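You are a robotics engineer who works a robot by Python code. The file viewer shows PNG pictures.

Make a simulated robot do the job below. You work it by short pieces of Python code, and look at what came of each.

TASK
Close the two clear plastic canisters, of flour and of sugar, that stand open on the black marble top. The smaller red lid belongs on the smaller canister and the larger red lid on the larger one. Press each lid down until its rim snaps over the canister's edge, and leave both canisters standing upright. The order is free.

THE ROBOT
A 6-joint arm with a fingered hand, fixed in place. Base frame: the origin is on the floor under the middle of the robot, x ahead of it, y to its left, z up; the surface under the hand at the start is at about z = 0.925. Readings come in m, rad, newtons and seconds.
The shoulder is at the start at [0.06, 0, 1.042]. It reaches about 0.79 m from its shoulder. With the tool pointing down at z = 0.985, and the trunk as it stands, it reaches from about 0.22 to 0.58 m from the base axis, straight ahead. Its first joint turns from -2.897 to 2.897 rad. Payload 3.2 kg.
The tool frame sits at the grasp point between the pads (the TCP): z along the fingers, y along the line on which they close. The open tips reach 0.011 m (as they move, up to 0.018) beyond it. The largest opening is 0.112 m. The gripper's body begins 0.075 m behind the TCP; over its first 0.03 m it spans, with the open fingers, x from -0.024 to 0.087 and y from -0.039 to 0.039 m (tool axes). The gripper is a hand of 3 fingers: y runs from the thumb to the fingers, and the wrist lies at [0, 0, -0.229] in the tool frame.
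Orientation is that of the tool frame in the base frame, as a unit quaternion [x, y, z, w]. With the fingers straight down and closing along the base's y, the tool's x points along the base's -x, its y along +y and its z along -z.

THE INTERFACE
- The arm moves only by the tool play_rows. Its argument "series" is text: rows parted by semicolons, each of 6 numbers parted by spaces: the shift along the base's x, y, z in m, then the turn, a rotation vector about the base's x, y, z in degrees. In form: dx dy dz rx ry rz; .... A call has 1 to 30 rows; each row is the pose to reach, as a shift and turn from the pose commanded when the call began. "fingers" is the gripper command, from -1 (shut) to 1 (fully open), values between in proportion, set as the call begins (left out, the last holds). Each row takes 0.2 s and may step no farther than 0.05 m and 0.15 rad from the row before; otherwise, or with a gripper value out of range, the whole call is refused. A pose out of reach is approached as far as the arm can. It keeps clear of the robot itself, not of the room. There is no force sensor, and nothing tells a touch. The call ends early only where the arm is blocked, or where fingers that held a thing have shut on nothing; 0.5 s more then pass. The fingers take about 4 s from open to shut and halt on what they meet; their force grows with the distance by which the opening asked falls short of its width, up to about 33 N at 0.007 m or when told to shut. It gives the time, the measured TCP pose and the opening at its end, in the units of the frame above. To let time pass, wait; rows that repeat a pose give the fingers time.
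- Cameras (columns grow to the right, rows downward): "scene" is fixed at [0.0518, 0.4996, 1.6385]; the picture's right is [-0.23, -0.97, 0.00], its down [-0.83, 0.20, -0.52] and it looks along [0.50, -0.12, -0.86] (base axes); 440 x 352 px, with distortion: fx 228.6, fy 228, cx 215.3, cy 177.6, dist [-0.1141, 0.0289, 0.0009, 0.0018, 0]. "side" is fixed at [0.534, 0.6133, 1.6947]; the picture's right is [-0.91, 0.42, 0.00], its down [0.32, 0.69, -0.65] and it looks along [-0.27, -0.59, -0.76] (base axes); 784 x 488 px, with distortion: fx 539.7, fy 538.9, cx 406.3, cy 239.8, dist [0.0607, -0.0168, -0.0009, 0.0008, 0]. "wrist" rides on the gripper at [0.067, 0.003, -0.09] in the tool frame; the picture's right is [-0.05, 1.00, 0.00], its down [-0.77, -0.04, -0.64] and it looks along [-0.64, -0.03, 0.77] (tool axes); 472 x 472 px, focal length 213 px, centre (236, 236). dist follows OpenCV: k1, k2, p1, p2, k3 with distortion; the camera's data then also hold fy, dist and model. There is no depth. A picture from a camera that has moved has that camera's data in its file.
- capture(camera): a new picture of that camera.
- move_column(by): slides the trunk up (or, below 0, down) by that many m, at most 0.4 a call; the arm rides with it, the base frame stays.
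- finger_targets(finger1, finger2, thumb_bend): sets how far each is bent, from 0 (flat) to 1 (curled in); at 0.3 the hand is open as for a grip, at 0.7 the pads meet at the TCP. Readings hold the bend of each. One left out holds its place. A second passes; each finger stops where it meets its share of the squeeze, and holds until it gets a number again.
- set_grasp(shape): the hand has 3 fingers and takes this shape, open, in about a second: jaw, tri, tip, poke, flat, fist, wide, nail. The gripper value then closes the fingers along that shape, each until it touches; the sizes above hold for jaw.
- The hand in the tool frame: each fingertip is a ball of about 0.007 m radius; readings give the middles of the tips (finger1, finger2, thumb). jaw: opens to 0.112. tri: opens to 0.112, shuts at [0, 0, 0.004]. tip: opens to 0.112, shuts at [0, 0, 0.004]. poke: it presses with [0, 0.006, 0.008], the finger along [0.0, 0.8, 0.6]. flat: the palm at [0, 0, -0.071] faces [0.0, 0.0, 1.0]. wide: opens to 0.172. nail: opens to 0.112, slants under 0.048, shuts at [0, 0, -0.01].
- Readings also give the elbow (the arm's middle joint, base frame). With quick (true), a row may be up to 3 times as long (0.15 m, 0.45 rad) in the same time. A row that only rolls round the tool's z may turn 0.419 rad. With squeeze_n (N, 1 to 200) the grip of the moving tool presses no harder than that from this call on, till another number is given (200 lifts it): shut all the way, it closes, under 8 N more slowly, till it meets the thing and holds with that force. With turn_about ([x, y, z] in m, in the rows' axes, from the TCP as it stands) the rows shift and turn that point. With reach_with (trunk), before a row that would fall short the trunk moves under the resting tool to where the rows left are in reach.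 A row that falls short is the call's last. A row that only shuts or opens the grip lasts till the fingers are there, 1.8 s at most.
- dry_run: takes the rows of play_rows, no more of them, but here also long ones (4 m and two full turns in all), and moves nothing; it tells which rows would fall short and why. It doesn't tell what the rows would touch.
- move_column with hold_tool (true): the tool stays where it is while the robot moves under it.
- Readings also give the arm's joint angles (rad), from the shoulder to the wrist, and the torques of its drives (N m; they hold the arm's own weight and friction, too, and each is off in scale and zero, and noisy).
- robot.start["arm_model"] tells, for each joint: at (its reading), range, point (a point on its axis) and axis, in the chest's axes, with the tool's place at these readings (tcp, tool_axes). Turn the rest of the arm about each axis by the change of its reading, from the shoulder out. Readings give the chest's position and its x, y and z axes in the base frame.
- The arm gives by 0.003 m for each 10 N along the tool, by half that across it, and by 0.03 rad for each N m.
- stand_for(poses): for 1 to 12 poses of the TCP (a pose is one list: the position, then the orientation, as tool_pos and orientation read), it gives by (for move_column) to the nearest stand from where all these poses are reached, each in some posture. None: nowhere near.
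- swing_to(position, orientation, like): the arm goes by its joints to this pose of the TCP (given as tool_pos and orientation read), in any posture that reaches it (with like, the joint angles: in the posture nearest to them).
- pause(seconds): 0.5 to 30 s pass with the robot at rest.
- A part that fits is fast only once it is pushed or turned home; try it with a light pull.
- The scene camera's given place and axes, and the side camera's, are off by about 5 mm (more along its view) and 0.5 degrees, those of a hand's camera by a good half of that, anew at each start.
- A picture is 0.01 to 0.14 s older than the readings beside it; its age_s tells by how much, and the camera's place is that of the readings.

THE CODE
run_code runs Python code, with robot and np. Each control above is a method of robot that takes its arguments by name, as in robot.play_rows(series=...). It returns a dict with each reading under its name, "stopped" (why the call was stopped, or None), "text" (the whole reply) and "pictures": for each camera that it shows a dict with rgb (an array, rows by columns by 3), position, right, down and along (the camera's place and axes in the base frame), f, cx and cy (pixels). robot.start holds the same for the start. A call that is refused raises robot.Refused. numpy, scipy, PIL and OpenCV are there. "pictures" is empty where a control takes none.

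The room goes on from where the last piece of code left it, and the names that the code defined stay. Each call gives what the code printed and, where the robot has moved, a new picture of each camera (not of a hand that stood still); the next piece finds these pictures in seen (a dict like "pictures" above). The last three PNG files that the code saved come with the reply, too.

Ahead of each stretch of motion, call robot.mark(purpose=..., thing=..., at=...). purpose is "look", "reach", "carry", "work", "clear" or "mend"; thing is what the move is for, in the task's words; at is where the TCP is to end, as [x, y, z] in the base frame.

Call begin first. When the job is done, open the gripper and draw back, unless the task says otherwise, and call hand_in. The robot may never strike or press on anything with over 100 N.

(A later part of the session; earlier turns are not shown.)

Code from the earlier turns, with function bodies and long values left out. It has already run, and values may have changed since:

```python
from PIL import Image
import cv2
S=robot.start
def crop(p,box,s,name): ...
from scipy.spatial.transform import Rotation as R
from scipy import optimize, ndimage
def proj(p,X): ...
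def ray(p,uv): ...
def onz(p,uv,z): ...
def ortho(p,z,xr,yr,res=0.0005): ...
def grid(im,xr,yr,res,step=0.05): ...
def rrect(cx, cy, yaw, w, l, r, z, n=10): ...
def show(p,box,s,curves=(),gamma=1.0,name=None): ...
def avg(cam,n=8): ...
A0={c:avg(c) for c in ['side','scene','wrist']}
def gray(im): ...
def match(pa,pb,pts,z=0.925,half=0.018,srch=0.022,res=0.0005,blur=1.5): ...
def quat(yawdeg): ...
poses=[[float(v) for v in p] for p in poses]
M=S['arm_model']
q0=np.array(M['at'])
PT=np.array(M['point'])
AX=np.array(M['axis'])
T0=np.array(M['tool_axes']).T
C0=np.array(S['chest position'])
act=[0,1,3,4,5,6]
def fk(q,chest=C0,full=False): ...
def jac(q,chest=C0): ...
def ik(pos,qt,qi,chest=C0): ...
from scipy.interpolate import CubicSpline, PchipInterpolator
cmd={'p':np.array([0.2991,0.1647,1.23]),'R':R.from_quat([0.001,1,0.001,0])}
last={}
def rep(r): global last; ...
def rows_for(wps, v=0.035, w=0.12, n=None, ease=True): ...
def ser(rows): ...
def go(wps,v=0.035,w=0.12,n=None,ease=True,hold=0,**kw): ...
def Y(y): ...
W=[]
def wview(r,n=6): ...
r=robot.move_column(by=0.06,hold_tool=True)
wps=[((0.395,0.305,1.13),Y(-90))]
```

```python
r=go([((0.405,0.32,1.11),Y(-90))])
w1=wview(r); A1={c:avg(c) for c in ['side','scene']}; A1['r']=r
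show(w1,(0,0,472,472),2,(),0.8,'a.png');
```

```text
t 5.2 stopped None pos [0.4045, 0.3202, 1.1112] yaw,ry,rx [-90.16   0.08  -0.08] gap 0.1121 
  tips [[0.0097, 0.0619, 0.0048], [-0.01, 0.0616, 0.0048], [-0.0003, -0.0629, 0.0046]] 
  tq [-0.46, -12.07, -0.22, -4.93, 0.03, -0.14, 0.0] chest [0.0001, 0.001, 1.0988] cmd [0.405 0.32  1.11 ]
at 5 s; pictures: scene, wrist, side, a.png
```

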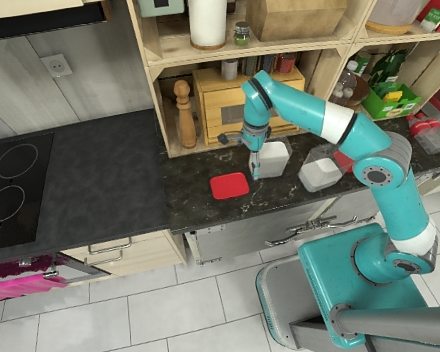

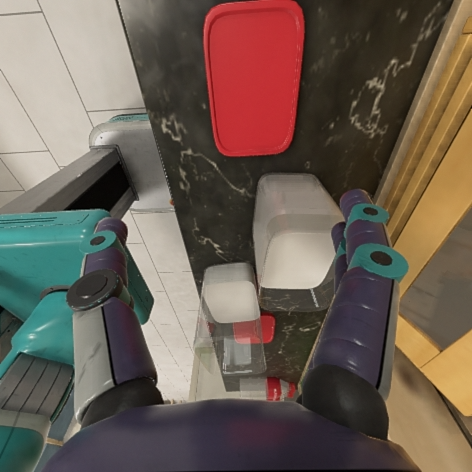

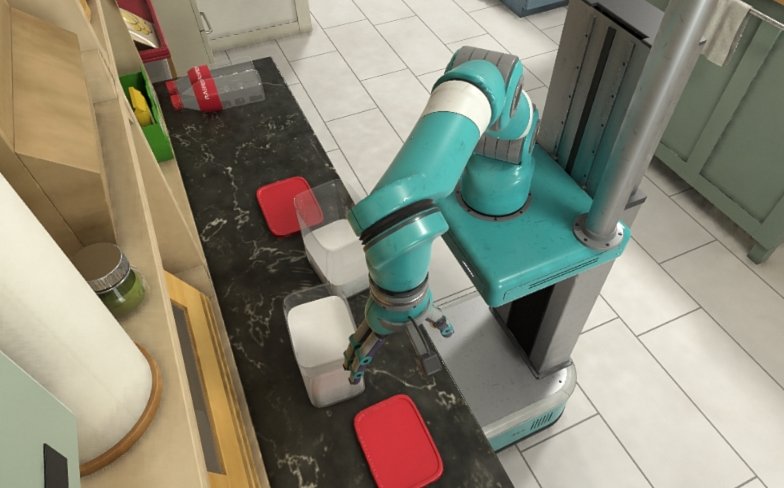

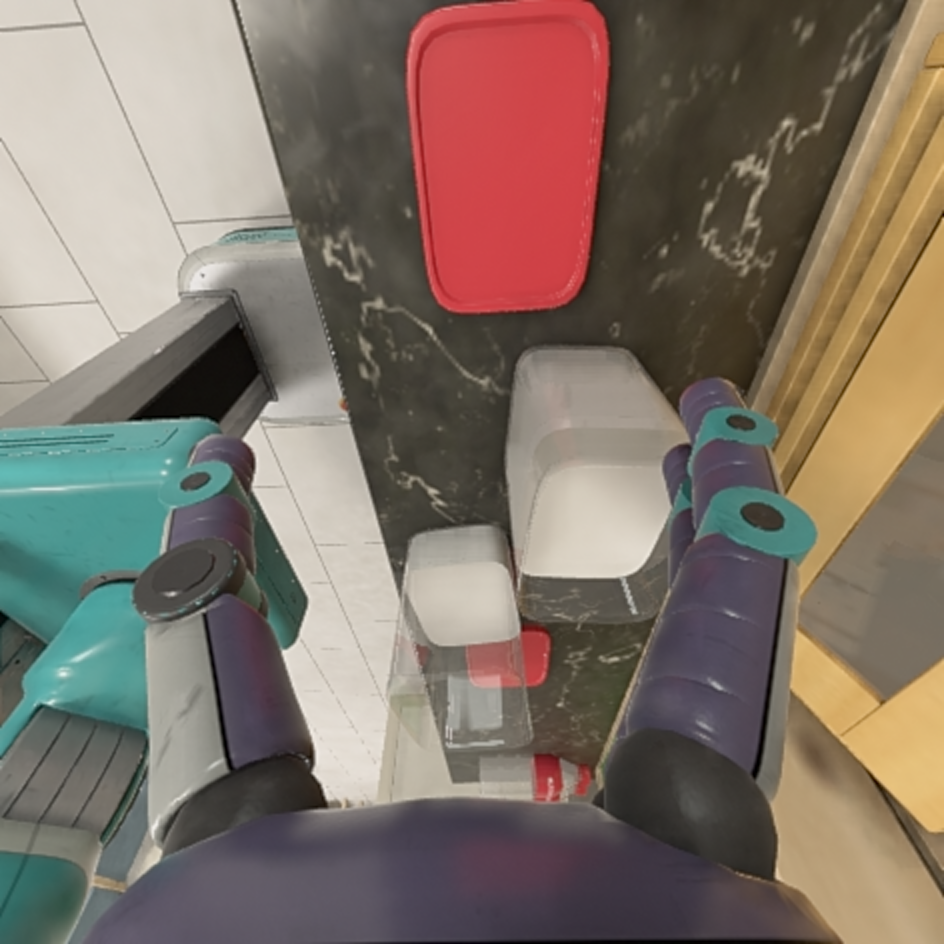

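```python
def adj(p,d,frame=None):
    # d: 3 trans, 3 rotvec; in base frame or in tool frame
    q=dict(p); t=np.array(d[:3]); w=np.array(d[3:6])
    if frame is not None: t=frame@t; w=frame@w
    Rm=R.from_rotvec(w).as_matrix()
    q['position']=p['position']+t
    for k in('right','down','along'): q[k]=Rm@p[k]
    return q
CAL={'side':np.zeros(6),'scene':np.zeros(6),'he':np.zeros(6),'z':0.925,'pv':{}}
def cw(i):
    p=adj(W[i],CAL['he'],W[i]['tR'])
    return adj(p,CAL['pv'].get(i,np.zeros(6)))
def cs_(p): return adj(p,CAL['side'])
def cc_(p): return adj(p,CAL['scene'])
xr=(0.28,0.64);yr=(-0.45,0.6)
im=ortho(cw(1),0.925,xr,yr,0.0007); im=((im/255.)**0.7*255).astype(np.uint8)
Image.fromarray(grid(im,xr,yr,0.0007)).save('a.png')
feats=[(0.337,0.325),(0.337,0.262),(0.365,0.125),(0.342,0.15),(0.405,0.25),(0.355,0.292),(0.575,0.305),(0.552,0.322),(0.335,0.40),(0.56,0.07),(0.56,0.10),(0.515,-0.07),(0.515,-0.31),(0.5,-0.025),(0.52,-0.18),(0.57,-0.175),(0.335,0.195),(0.545,-0.39),(0.465,-0.37),(0.465,-0.055),(0.34,-0.235),(0.525,-0.23),(0.53,0.055),(0.575,-0.02)]
def ncc_all(p,blur=1.5,srch=0.008):
    return match(cs_(A0['side']),p,feats,CAL['z'],half=0.015,srch=srch,blur=blur)
ms=[ncc_all(cw(0)),ncc_all(cw(1)),ncc_all(A0['scene'],2.5,0.02)]
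print(np.c_[np.arange(len(feats)),ms[0],ms[1][:,2:],ms[2][:,2:]])
```

```text
[[ 0.      0.337   0.325  -0.0005  0.0025  0.9943 -0.0043  0.0062  0.9891 -0.0002  0.0086  0.9626]
 [ 1.      0.337   0.262  -0.      0.0026  0.9964 -0.0041  0.0056  0.9933 -0.0002  0.0091  0.9711]
 [ 2.      0.365   0.125   0.0006  0.0029  0.9916 -0.0033  0.0052  0.994  -0.001   0.0111  0.9802]
 [ 3.      0.342   0.15    0.0006  0.0029  0.993  -0.0037  0.005   0.9907 -0.0014  0.0109  0.9554]
 [ 4.      0.405   0.25    0.0001  0.0027  0.9931 -0.0035  0.0059  0.9941 -0.0016  0.0094  0.9648]
 [ 5.      0.355   0.292  -0.0003  0.0025  0.992  -0.004   0.0059  0.9943 -0.0004  0.0089  0.929 ]
 [ 6.      0.575   0.305   0.      0.0066  0.3613 -0.0027  0.0069  0.9901 -0.0034  0.0083  0.9062]
 [ 7.      0.552   0.322  -0.0008  0.0029  0.8106 -0.0028  0.0069  0.9918 -0.003   0.0081  0.8901]
 [ 8.      0.335   0.4    -0.0006  0.0023  0.8094 -0.0056  0.0059  0.8203  0.      0.0077  0.9667]
 [ 9.      0.56    0.07    0.0022  0.0021  0.9516  0.0033 -0.0003  0.2858 -0.0054 -0.019   0.3248]
 [10.      0.56    0.1     0.0018  0.002   0.9465  0.0045  0.008   0.      0.02    0.02    0.    ]
 [11.      0.515  -0.07    0.0033  0.0009  0.9077 -0.0022  0.0067  0.9386  0.0127  0.0109  0.2596]
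 [12.      0.515  -0.31    0.0055 -0.0031  0.9456 -0.0015  0.008   0.      0.0167 -0.0131  0.4252]
 [13.      0.5    -0.025   0.0014  0.0015  0.8937 -0.0024  0.0065  0.9687 -0.0126  0.0156  0.4375]
 [14.      0.52   -0.18    0.0037 -0.0011  0.4723 -0.0015  0.0066  0.9311 -0.0031  0.0155  0.6282]
 [15.      0.57   -0.175   0.0061 -0.0031  0.3384 -0.0025  0.0077  0.9347  0.02    0.0145  0.    ]
 [16.      0.335   0.195   0.0003  0.0031  0.9863 -0.0039  0.0052  0.9904 -0.0016  0.0097  0.9622]
 [17.      0.545  -0.39    0.0073 -0.0057  0.9278 -0.0015  0.008   0.     -0.005   0.02    0.    ]
 [18.      0.465  -0.37   -0.0005 -0.008   0.     -0.0037  0.0036  0.122  -0.004   0.02    0.    ]
 [19.      0.465  -0.055  -0.008  -0.0075  0.     -0.0019  0.0061  0.6912  0.02    0.02    0.    ]
 [20.      0.34   -0.235   0.0027 -0.0005  0.8869 -0.001  -0.008   0.     -0.0008  0.0181  0.8813]
 [21.      0.525  -0.23    0.005  -0.0013  0.969  -0.002   0.0068  0.9223 -0.0002  0.0008  0.7198]
 [22.      0.53    0.055   0.0026  0.0032  0.4156  0.     -0.0075  0.      0.0075 -0.0128  0.7203]
 [23.      0.575  -0.02    0.0029  0.001   0.9552  0.0077  0.0039  0.0865 -0.0047  0.0137  0.8967]]
at 5 s; pictures: a.png
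```

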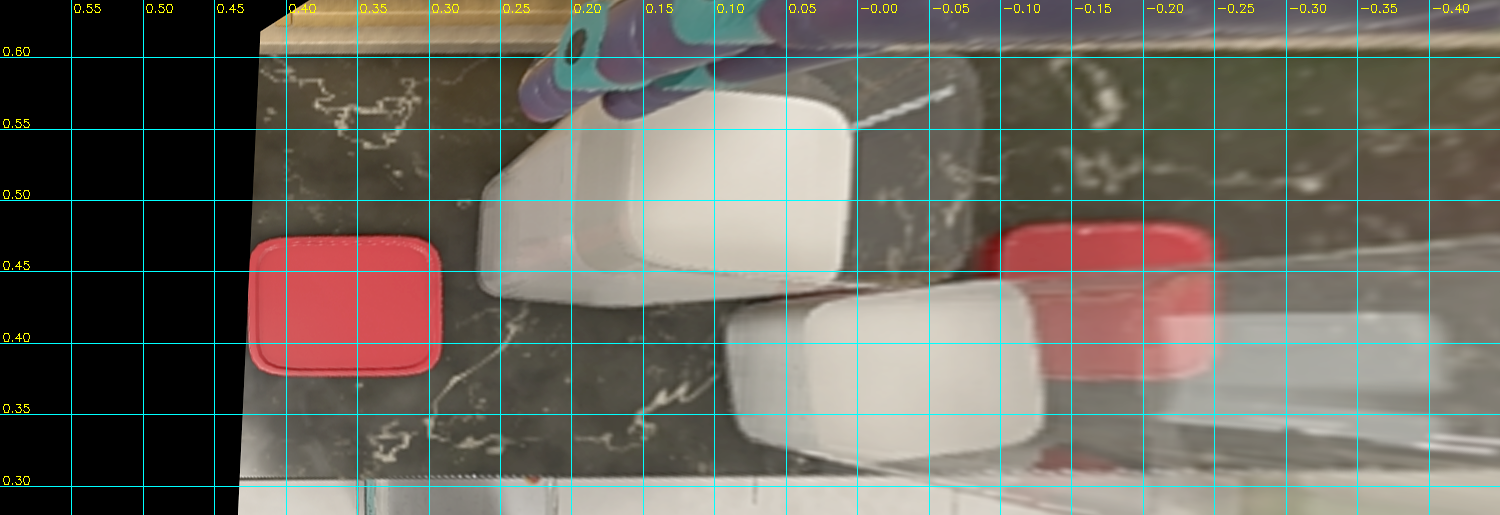

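```python
OBS=[] # (view, feat idx, uv, sigma)
F0=np.array([[x,y] for x,y in feats])
for j,(x,y) in enumerate(feats): OBS.append(('side',j,proj(A0['side'],[x,y,0.925]),0.25))
for v,m,p,th in [(0,ms[0],W[0],0.9),(1,ms[1],W[1],0.92),('scene',ms[2],A0['scene'],0.88)]:
    for j,(x,y,dx,dy,s) in enumerate(m):
        if s>th: OBS.append((v,j,proj(p,[x+dx,y+dy,0.925]),0.25))
FX=F0.copy()
def BA():
    global FX
    nW=len(W); nF=len(FX)
    def unpack(x):
        CAL['side']=x[:6];CAL['scene']=x[6:12];CAL['he']=x[12:18];CAL['z']=x[18]
        for i in range(nW): CAL['pv'][i]=x[19+6*i:25+6*i]
        return x[19+6*nW:].reshape(-1,2)
    views=list(dict.fromkeys(o[0] for o in OBS))
    G={v:(np.array([o[1] for o in OBS if o[0]==v]),np.array([o[2] for o in OBS if o[0]==v]),np.array([o[3] for o in OBS if o[0]==v])) for v in views}
    def res(x,det=False):
        F=unpack(x); X=np.c_[F,np.full(nF,CAL['z'])]; out=[]
        for v in views:
            p=cs_(A0['side']) if v=='side' else cc_(A0['scene']) if v=='scene' else cw(v)
            j,uv,sg=G[v]; e=(proj(p,X[j])-uv)
            if det: print(v,len(j),'rms px',np.sqrt((e**2).mean()).round(3))
            out.append((e/sg[:,None]).ravel())
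        pr=np.r_[[.005]*3,[np.radians(.5)]*3]
        out+=[x[:6]/pr,x[6:12]/pr,x[12:18]/(pr*0.55),[(x[18]-0.925)/0.004]]
        out.append(x[19:19+6*nW]/np.tile(np.r_[[.0003]*3,[.001]*3],nW))
        out.append(((F-FX)/0.1).ravel())
        for f in EXTRA: out.append(f())
        return np.concatenate(out)
    x0=np.r_[CAL['side'],CAL['scene'],CAL['he'],CAL['z'],np.concatenate([CAL['pv'].get(i,np.zeros(6)) for i in range(nW)]),FX.ravel()]
    s=optimize.least_squares(res,x0,x_scale=0.001,loss='soft_l1',f_scale=2)
    res(s.x,True); FX=unpack(s.x).copy()
    sd=np.sqrt(np.diag(np.linalg.inv(s.jac.T@s.jac)))
    for k,a in (('side',0),('scene',6),('he',12)): print(k,s.x[a:a+6],'+-',sd[a:a+6])
    print('z',s.x[18],sd[18]); print(CAL['pv'])
EXTRA=[]
BA()
def ball(p,c,r):
    d=c-p['position']; L=np.linalg.norm(d); d/=L; a=np.cross(d,[0,0,1.]);a/=np.linalg.norm(a);b=np.cross(d,a)
    t=np.linspace(0,2*np.pi,40); rr=r/np.sqrt(1-(r/L)**2)
    return c+rr*(np.cos(t)[:,None]*a+np.sin(t)[:,None]*b)
p=cw(1); tips=W[1]['tp']+W[1]['tips']@W[1]['tR'].T
a=show(p,(70,195,150,275),8,[ball(p,t,.007) for t in tips],0.8); b=show(p,(315,175,395,255),8,[ball(p,t,.007) for t in tips],0.8)
Image.fromarray(np.hstack([a,b])).save('a.png')
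p=cs_(A1['side']); show(p,(335,300,465,395),9,[ball(p,t,.007) for t in tips],0.8,'b.png')
tips0=W[0]['tp']+W[0]['tips']@W[0]['tR'].T
p=cs_(A0['side']); show(p,(380,115,470,220),9,[ball(p,t,.007) for t in tips0],0.8,'c.png');
```

```text
side 24 rms px 0.037
0 14 rms px 0.059
1 14 rms px 0.047
scene 12 rms px 0.087
side [-0.0036  0.0018 -0.0001  0.0037 -0.0037  0.0003] +- [0.0028 0.0022 0.003  0.0023 0.003  0.0036]
scene [-0.0027  0.0014  0.0027 -0.0046 -0.0036  0.0007] +- [0.0032 0.0028 0.0036 0.0033 0.004  0.0036]
he [-0.0009  0.0008  0.0019 -0.0099 -0.001   0.0017] +- [0.001  0.001  0.0021 0.0019 0.0017 0.0035]
z 0.9272383885954518 0.0026729840453448327
{0: array([ 0.    , -0.    , -0.    ,  0.0002,  0.0001,  0.0001]), 1: array([ 0.    , -0.    ,  0.    , -0.0002, -0.0001, -0.0001])}
at 5 s; pictures: a.png, b.png, c.png
```

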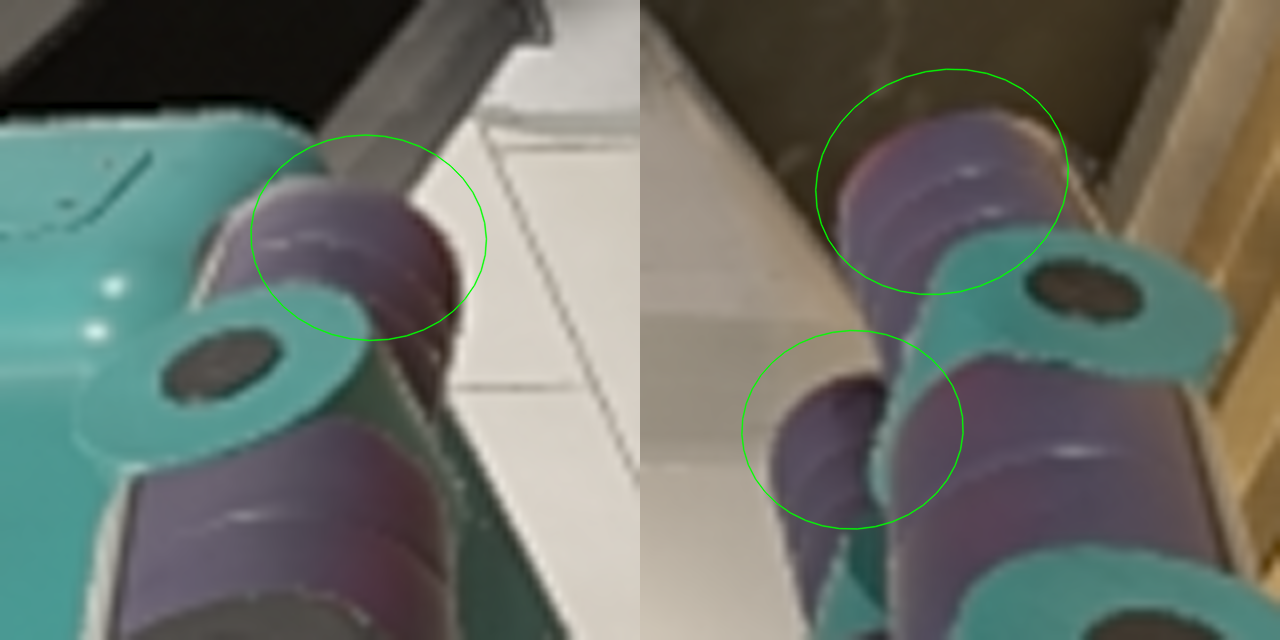

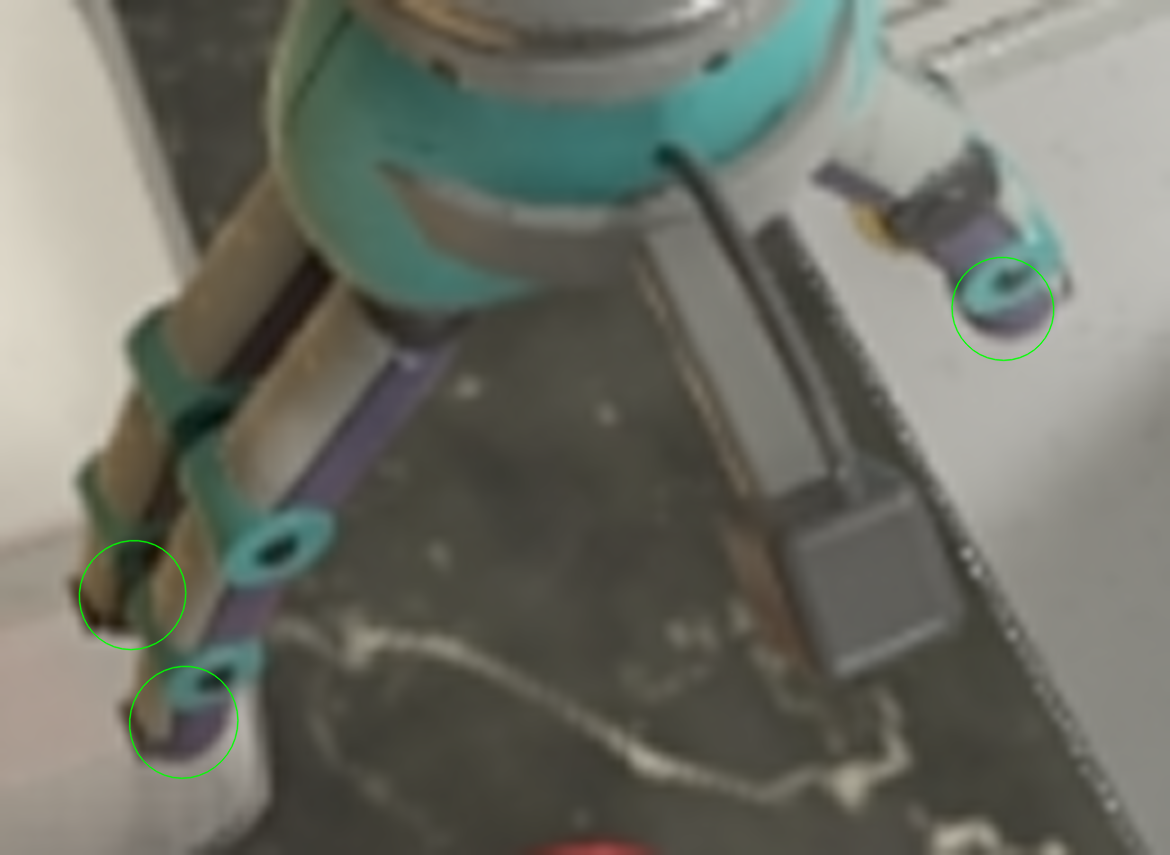

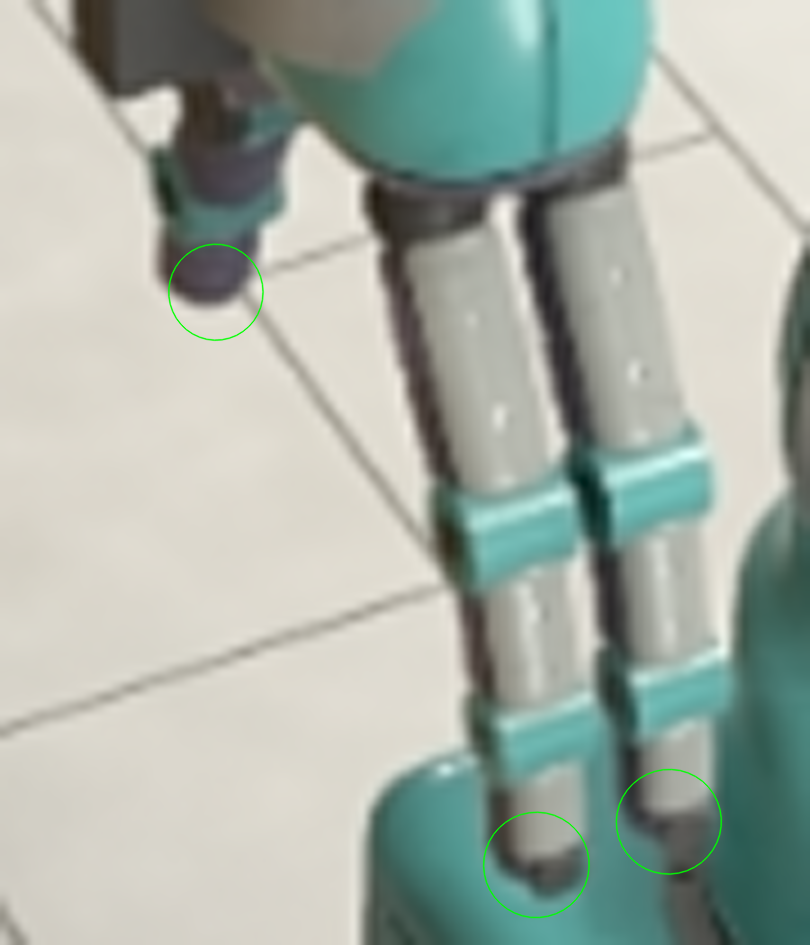

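```python
def unc(pts,o,s): return (np.array(pts,float)+0.5)/s-0.5+np.array(o)
TO=[unc([(200,210),(220,165),(280,122),(340,110),(390,122)],(315,175),8),unc([(130,455),(150,405),(190,383),(235,375)],(315,175),8),unc([(270,185),(320,177),(380,185),(430,215),(458,270)],(70,195),8)]
def tipres():
    p=adj(W[1],CAL['he'],W[1]['tR']); tips=W[1]['tp']+W[1]['tips']@W[1]['tR'].T; o=[]
    for t,uv in zip(tips,TO):
        d=ray(p,uv); o.append(np.linalg.norm(np.cross(d,t-p['position']),axis=1)-0.007)
    return np.concatenate(o)/0.001
print(tipres())
EXTRA=[tipres]; BA(); print(tipres())
p=cw(1)
a=show(p,(70,195,150,275),8,[ball(p,t,.007) for t in tips],0.8); b=show(p,(315,175,395,255),8,[ball(p,t,.007) for t in tips],0.8)
Image.fromarray(np.hstack([a,b])).save('a.png')
show(p,(190,0,320,170),7,[],0.8,'b.png')
show(p,(185,165,365,385),6,[],0.8,'c.png');
```

```text
[-1.2886 -2.3433 -2.9772 -2.1274 -1.0362 -1.5964 -2.7665 -3.4374 -2.8514 -0.2273 -1.9751 -3.3428 -3.096  -1.3358]
side 24 rms px 0.037
0 14 rms px 0.062
1 14 rms px 0.046
scene 12 rms px 0.09
side [-0.0033  0.0025 -0.0033  0.004  -0.0037  0.0004] +- [0.0027 0.0018 0.0025 0.0022 0.003  0.003 ]
scene [-0.0028  0.0013  0.0005 -0.0036 -0.0024  0.001 ] +- [0.003  0.0025 0.0032 0.0033 0.0039 0.0031]
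he [-0.0005  0.0009  0.0063 -0.0096 -0.0012  0.0016] +- [0.0005 0.0006 0.0007 0.0017 0.0016 0.0028]
z 0.9224059127242812 0.0010620835936422277
{0: array([ 0.    , -0.    , -0.    ,  0.0003, -0.    ,  0.    ]), 1: array([-0.    , -0.    ,  0.    , -0.0001,  0.    , -0.0002])}
[ 0.0409  0.0842 -0.1049 -0.1146 -0.231  -0.5023  0.0063 -0.2041 -0.227   0.5452  0.037  -0.1869 -0.2217 -0.266 ]
at 5 s; pictures: a.png, b.png, c.png
```

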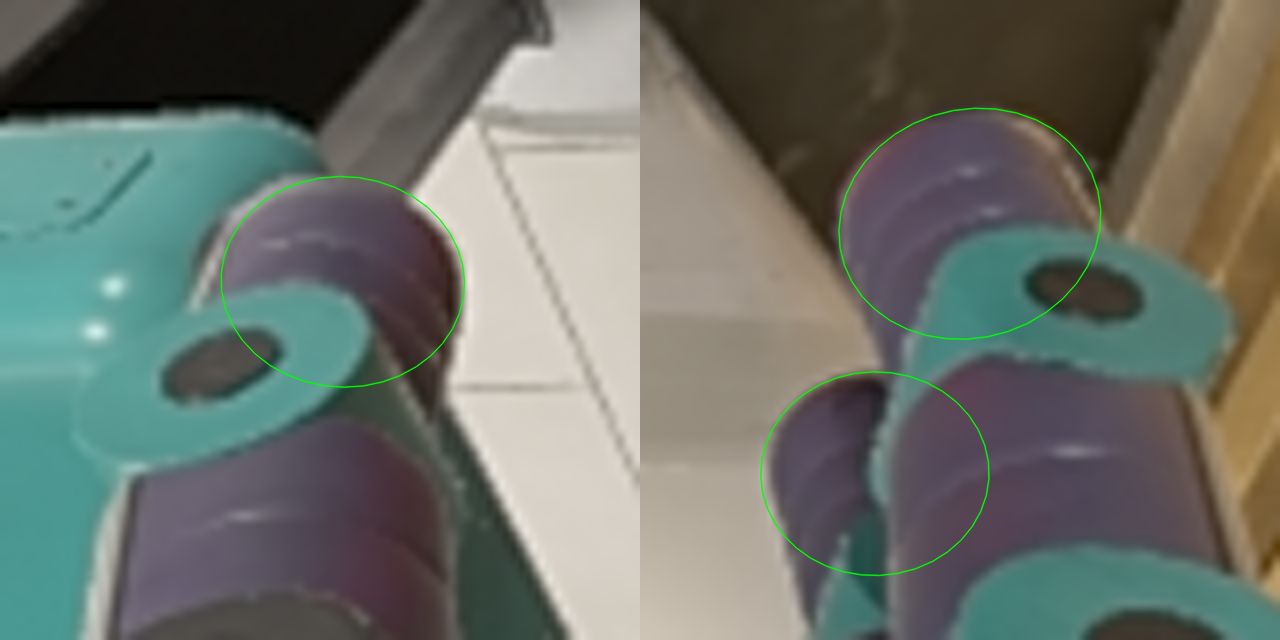

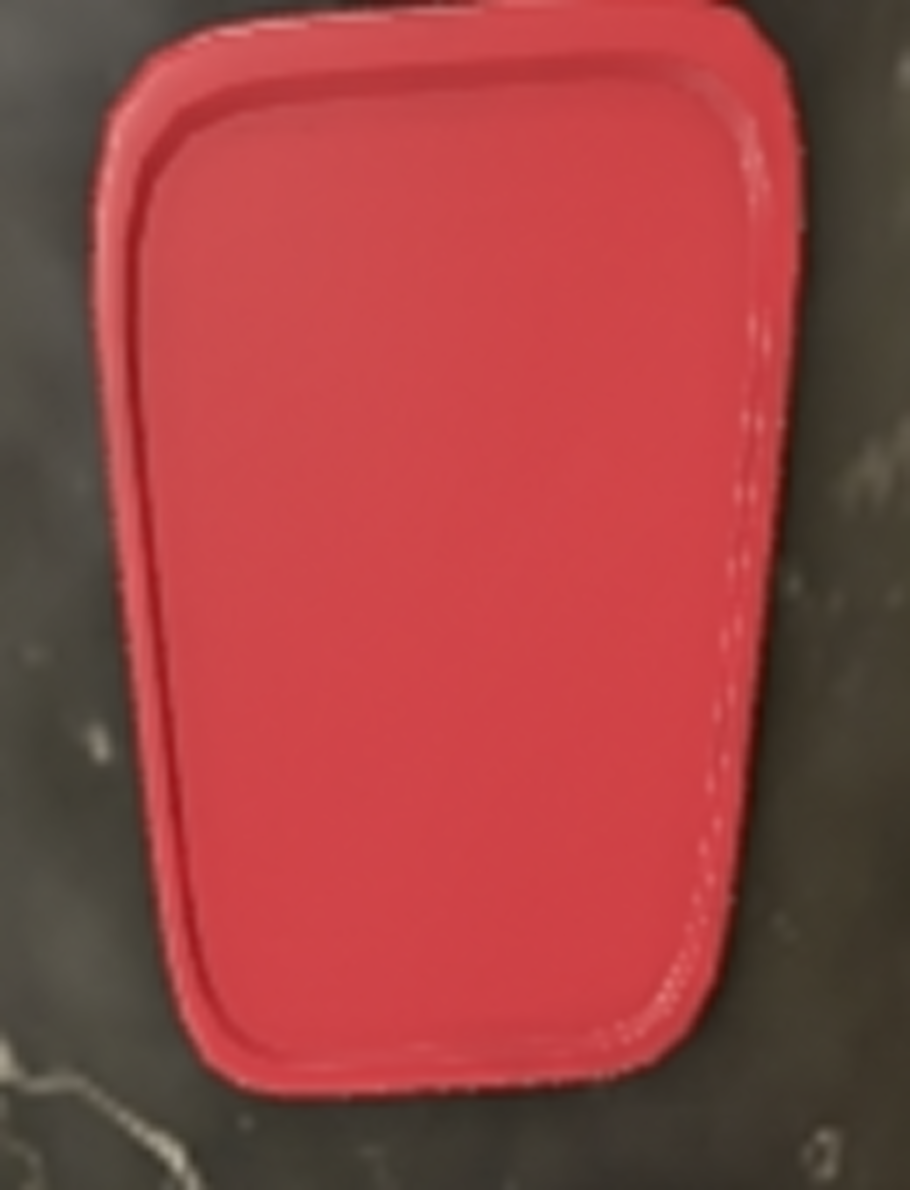

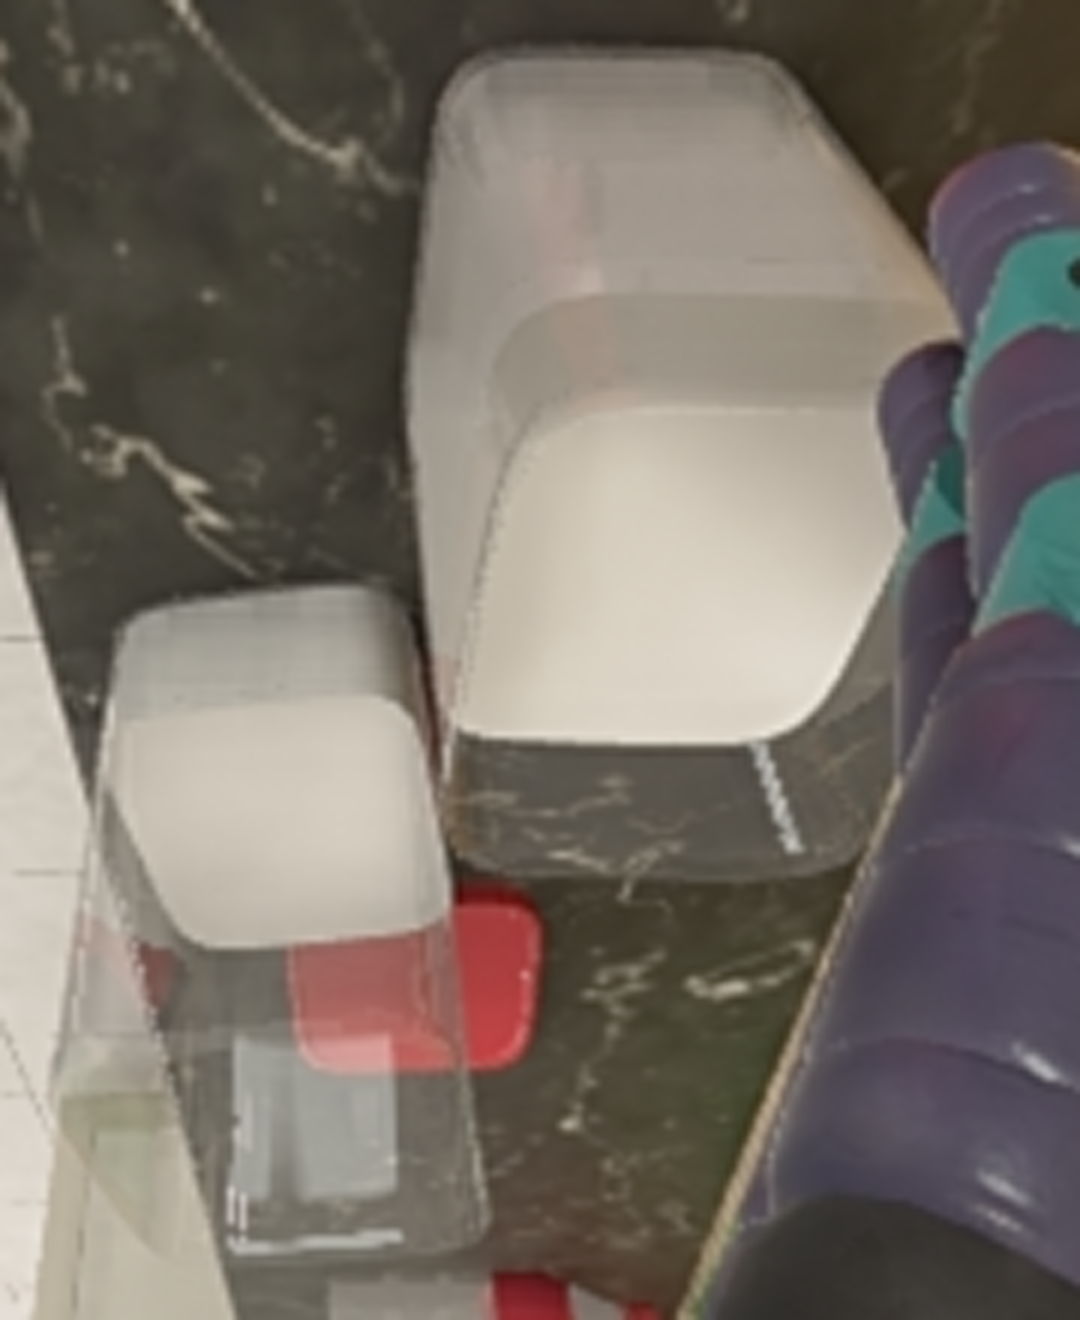

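```python
from scipy.spatial import ConvexHull
def shape(cx,cy,yaw,w,l,r,z,bow=0.0,n=8,m=8):
    pts=[]
    cs=[(1,1),(-1,1),(-1,-1),(1,-1)]
    arcs=[np.array([[sx*(w/2-r)+r*np.cos(a),sy*(l/2-r)+r*np.sin(a)] for a in np.linspace(i*np.pi/2,(i+1)*np.pi/2,n)]) for i,(sx,sy) in enumerate(cs)]
    for i in range(4):
        pts.append(arcs[i]); pts.append(np.linspace(arcs[i][-1],arcs[(i+1)%4][0],m+2)[1:-1])
    q=np.vstack(pts); q=np.c_[q[:,0]*(1-bow*(2*q[:,1]/l)**2),q[:,1]*(1-bow*(2*q[:,0]/w)**2)]
    c,s=np.cos(yaw),np.sin(yaw)
    return np.c_[cx+c*q[:,0]-s*q[:,1],cy+s*q[:,0]+c*q[:,1],np.full(len(q),z)]
def sdist(poly,pts):
    a=poly;b=np.roll(poly,-1,0);e=b-a
    t=np.clip(((pts[:,None]-a)*e).sum(-1)/((e*e).sum(-1)+1e-12),0,1)
    dv=pts[:,None]-(a+t[...,None]*e); d=np.linalg.norm(dv,axis=-1); k=d.argmin(1); i=np.arange(len(pts))
    ori=np.sign((a[:,0]*b[:,1]-a[:,1]*b[:,0]).sum())
    sg=-ori*np.sign(e[k,0]*dv[i,k,1]-e[k,1]*dv[i,k,0])
    return d[i,k]*sg
def hull(p,X):
    uv=proj(p,X); return uv[ConvexHull(uv).vertices]
def redc(p,seed,frac=0.5,s=4):
    a=np.asarray(p['rgb'],np.float32); red=a[...,0]-0.5*(a[...,1]+a[...,2])
    u,v=np.round(seed).astype(int); th=frac*np.median(red[max(v-2,0):v+3,u-2:u+3])
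    big=cv2.resize(red,None,fx=s,fy=s,interpolation=cv2.INTER_LINEAR)>th
    lab,_=ndimage.label(big); mk=(lab==lab[v*s,u*s]).astype(np.uint8)
    c=max(cv2.findContours(mk,cv2.RETR_EXTERNAL,cv2.CHAIN_APPROX_NONE)[0],key=len)[:,0,:]
    c=(c+0.5)/s-0.5; H,Wd=red.shape
    c=c[(c[:,0]>1)&(c[:,1]>1)&(c[:,0]<Wd-2)&(c[:,1]<H-2)]
    return c[::max(1,len(c)//150)]
def lidpts(x,z0):
    cx,cy,yaw,w,l,r,h,bow=x
    return np.vstack([shape(cx,cy,yaw,w,l,r,z0,bow),shape(cx,cy,yaw,w,l,r,z0+h-0.0015,bow),shape(cx,cy,yaw,w-.003,l-.003,r-.0015,z0+h,bow)])
def fitlid(views,x0,frac=0.4):
    cs=[redc(p,proj(p,[x0[0]+o[0],x0[1]+o[1],CAL['z']+.01]),frac) for p,o in views]
    f=lambda x: np.concatenate([sdist(hull(p,lidpts(x,CAL['z'])),c) for (p,_),c in zip(views,cs)])
    s=optimize.least_squares(f,x0,loss='soft_l1',f_scale=0.5,x_scale=[.001,.001,.01,.001,.001,.001,.001,.01])
    s=optimize.least_squares(f,s.x,loss='cauchy',f_scale=0.4,x_scale=[.001,.001,.01,.001,.001,.001,.001,.01])
    print(s.x,np.degrees(s.x[2]),np.median(np.abs(s.fun))); return s.x
LS=fitlid([(cw(1),(0,0)),(cw(0),(0,0)),(cs_(A0['side']),(0,0)),(cc_(A0['scene']),(0,0))],[.428,.358,0,.095,.13,.02,.01,0.01])
LL=fitlid([(cw(0),(0,-.04)),(cs_(A0['side']),(0.02,-.03))],[.432,-.16,0,.106,.148,.02,.01,0.01])
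# rim points picked by hand
RS=[(lambda:cs_(A0['side']),unc([(70,655),(90,625),(200,590),(290,567),(160,982),(190,990),(300,958),(410,922),(445,893),(448,850),(120,885)],(270,170),5)),
    (lambda:cw(1),unc([(620,410),(720,410),(840,412),(530,440),(495,540),(465,680),(460,850),(550,878),(700,880),(830,868)],(185,165),6)),
    (lambda:cw(0),unc([(860,472),(1000,472),(1120,480),(1172,525),(1160,590),(797,520)],(70,130),5))]
RL=[(lambda:cs_(A0['side']),unc([(125,135),(200,95),(300,55),(340,45),(230,325),(275,385),(315,405),(400,368),(490,323),(538,285),(160,225)],(270,170),5)),
    (lambda:cw(0),unc([(48,315),(100,275),(250,240),(400,210),(470,207),(530,240),(580,345),(620,480),(590,515),(450,540),(330,560),(100,410)],(70,130),5)),
    (lambda:cw(1),unc([(250,1030),(350,1025),(462,1060),(478,1150),(488,1220),(400,1255),(300,1260)],(185,165),6))]
def fitrim(data,x0):
    def f(x): return np.concatenate([sdist(proj(p(),shape(*x)),c) for p,c in data]+[[(x[7]-LS[7])/0.005]])
    s=optimize.least_squares(f,x0,loss='soft_l1',f_scale=0.5,x_scale=[.001,.001,.01,.001,.001,.001,.001,.01])
    print(s.x,np.degrees(s.x[2]),s.fun.round(1)); return s.x
CS=fitrim(RS,[.474,.207,np.radians(-4),.088,.124,.02,1.055,0.01]); CL=fitrim(RL,[.39,.027,np.radians(9),.099,.14,.02,1.072,0.01])
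cs=[shape(*CS),shape(*CL)]
show(cs_(A0['side']),(270,170,400,420),5,cs,0.7,'a.png');show(cw(1),(185,165,365,385),6,cs,0.8,'b.png');show(cw(0),(70,130,320,280),5,cs,0.7,'c.png');
```

```text
[0.4287 0.3594 0.0056 0.0937 0.1299 0.0166 0.0116 0.0387] 0.32040571421357567 0.1468898989679422
[ 0.4314 -0.1547  0.015   0.1047  0.1409  0.018   0.0108  0.0384] 0.8605789610376456 0.14955020487632825
[ 0.4729  0.2077 -0.0922  0.087   0.1226  0.0113  1.0551  0.0387] -5.280110429445313 [-0.3  0.1 -0.2 -0.2  0.4  1.2  0.7  1.  -0.3 -0.7 -0.3 -0.2 -0.5 -0.6  0.1 -0.1 -0.1 -1.6  1.   0.8  0.4  1.3  1.7  1.1 -0.7  0.4 -0.   0. ]
[0.3869 0.0293 0.1445 0.1011 0.1398 0.0194 1.0641 0.0384] 8.278435425419993 [ 0.4  0.1  0.   0.4 -1.5 -0.3  1.8  0.  -0.2 -0.7 -1.8 -0.2 -0.2  0.   0.4  0.1  0.1 -0.5 -0.2  0.6  0.1  0.4 -0.8  1.5  1.   2.1  0.  -0.6  0.8  0.2 -0.1]
at 5 s; pictures: a.png, b.png, c.png
```

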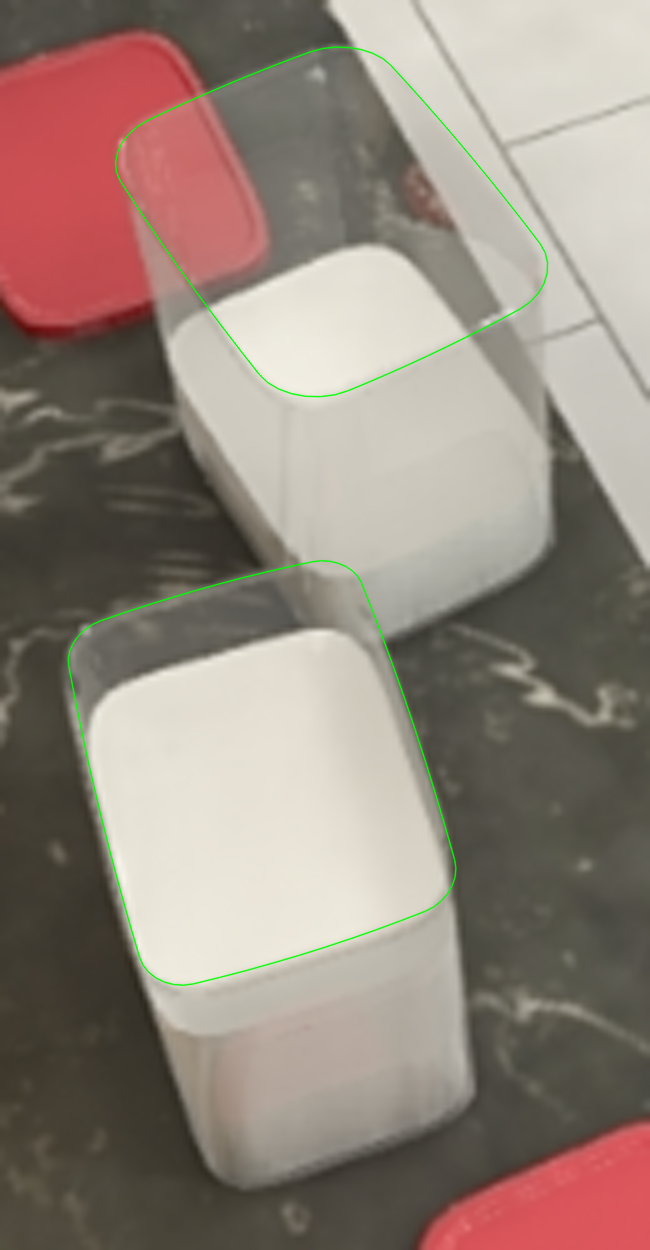

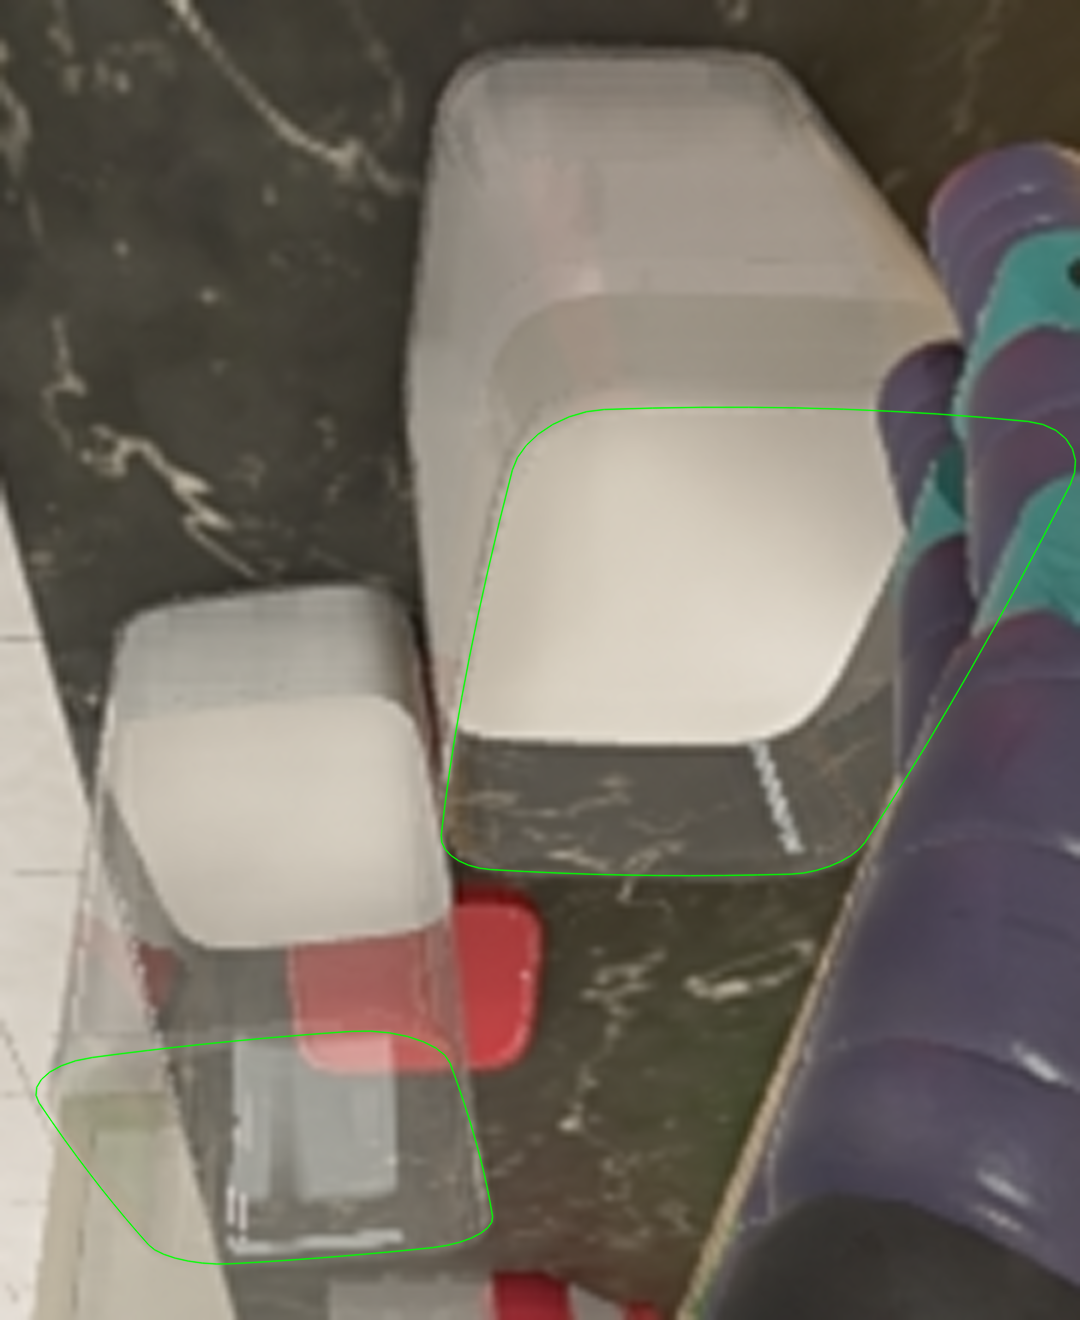

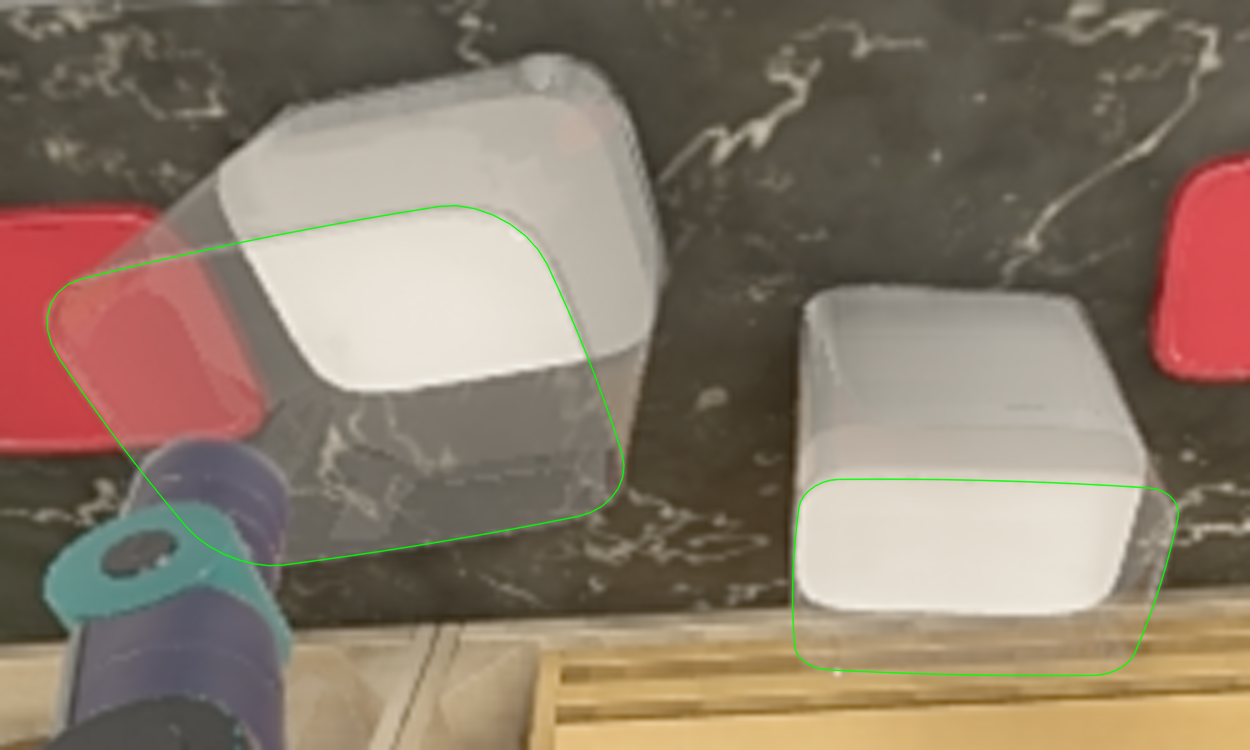

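```python
def orthol(p,C,z=None,half=(0.07,0.09),res=0.0003):
    z=C[6] if z is None else z
    a=np.arange(half[0],-half[0],-res); b=np.arange(half[1],-half[1],-res)
    Ag,Bg=np.meshgrid(a,b,indexing='ij'); c,s=np.cos(C[2]),np.sin(C[2])
    uv=proj(p,np.stack([C[0]+c*Ag-s*Bg,C[1]+s*Ag+c*Bg,np.full_like(Ag,z)],-1)).astype(np.float32)
    return cv2.remap(np.asarray(p['rgb'],np.float32),uv[...,0],uv[...,1],cv2.INTER_CUBIC)
def enh(im,sg=12,k=5):
    g=im.mean(-1); h=g-cv2.GaussianBlur(g,(0,0),sg)
    return np.clip(0.35*im+80+70*np.tanh(h*k/70)[...,None],0,255).astype(np.uint8)
def panel(p,C,half=(0.07,0.09),res=0.0003,z=None):
    im=enh(orthol(p,C,z,half,res)).copy()
    q=shape(0,0,0,*C[3:],n=4,m=4)
    for a,b,_ in q: cv2.circle(im,(int(round((half[1]-b)/res)),int(round((half[0]-a)/res))),1,(0,255,0),-1)
    return im
def mosaic(ims,name,nc=2):
    while len(ims)%nc: ims.append(np.zeros_like(ims[0]))
    Image.fromarray(np.vstack([np.hstack(ims[i:i+nc]) for i in range(0,len(ims),nc)])).save(name)
mosaic([panel(p,CS) for p in (cs_(A0['side']),cw(0),cw(1),cc_(A0['scene']))],'a.png')
mosaic([panel(p,CL) for p in (cs_(A0['side']),cw(0),cw(1),cc_(A1['scene']))],'b.png')
```

```text
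at 5 s; pictures: a.png, b.png
```

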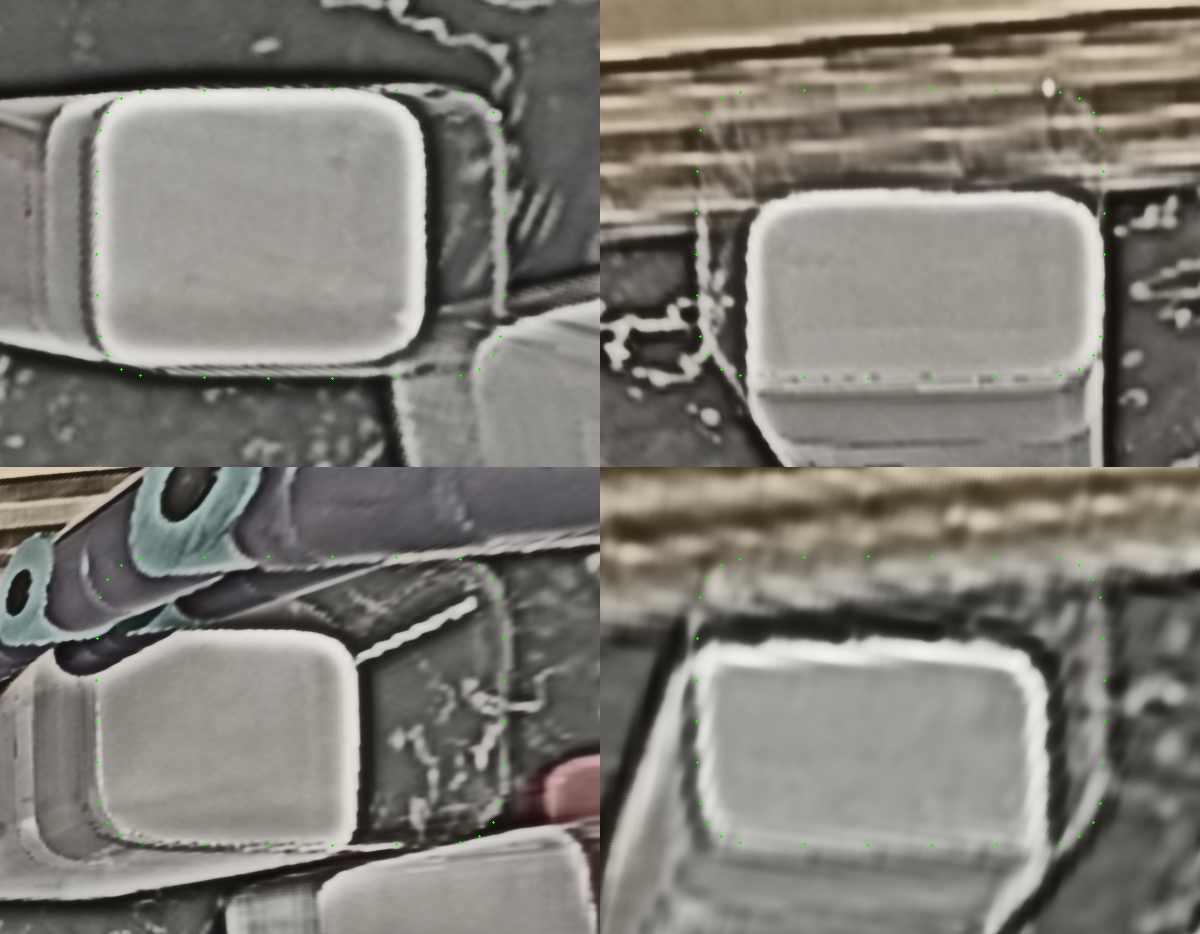

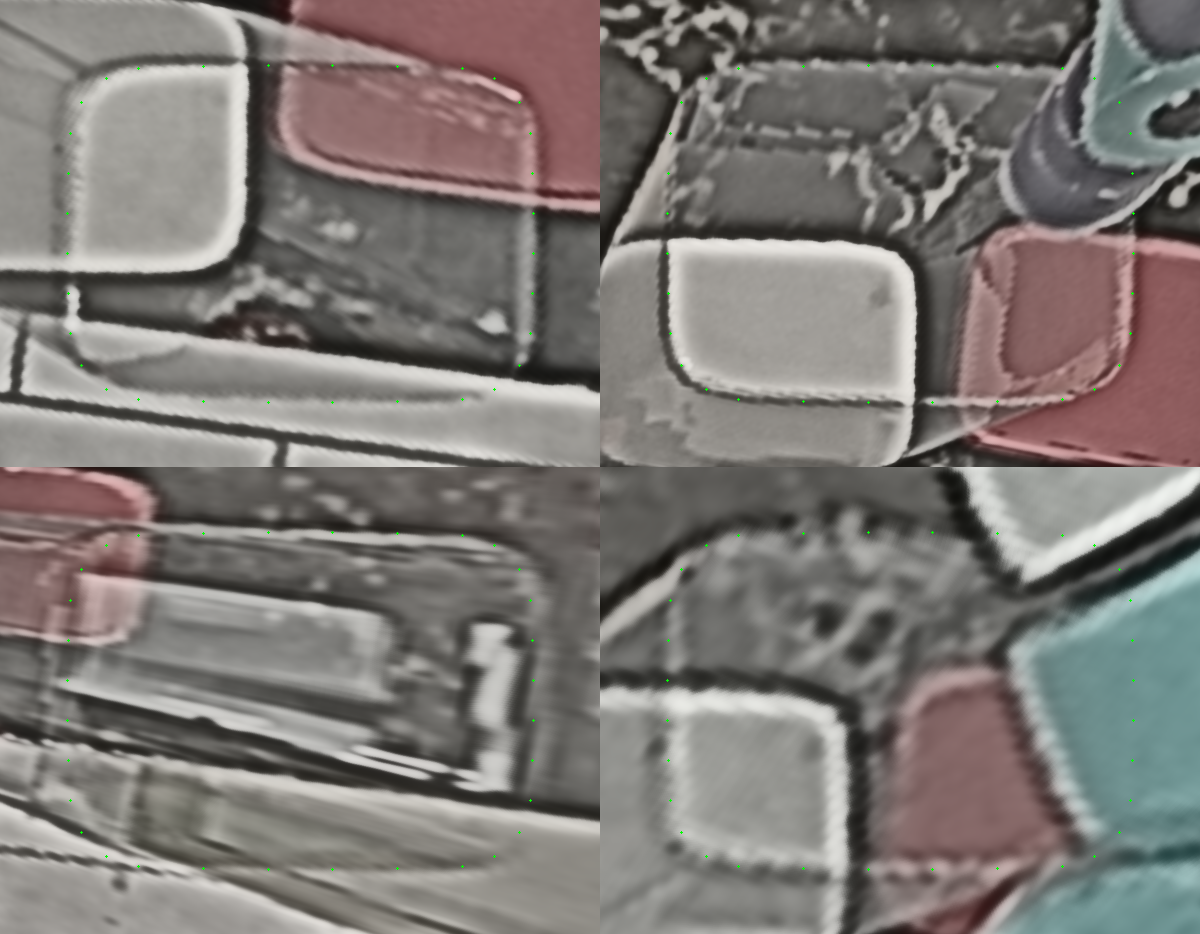

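```python
r=go([((0.424,0.352,1.04),Y(-89.8)),((0.429,0.3594,0.975),Y(-89.7))],fingers=0.9)
w2=wview(r); A2={c:avg(c) for c in ['side','scene']}; A2['r']=r
show(cw(2),(0,0,472,472),2,[shape(*LS[:6],CAL['z']+LS[6],LS[7]),shape(*CS)],0.8,'a.png');
```

```text
t 6.8 stopped None pos [0.4306, 0.3582, 0.9744] yaw,ry,rx [-90.     0.08  -0.08] gap 0.1056 
  tips [[0.0096, 0.0594, 0.0043], [-0.0102, 0.0603, 0.0038], [-0.0002, -0.0608, 0.0045]] 
  tq [-0.31, -14.12, -0.11, -4.61, 0.01, -0.05, 0.02] chest [0.0, 0.0011, 1.0988] cmd [0.429  0.3594 0.975 ]
at 7 s; pictures: scene, wrist, side, a.png
```

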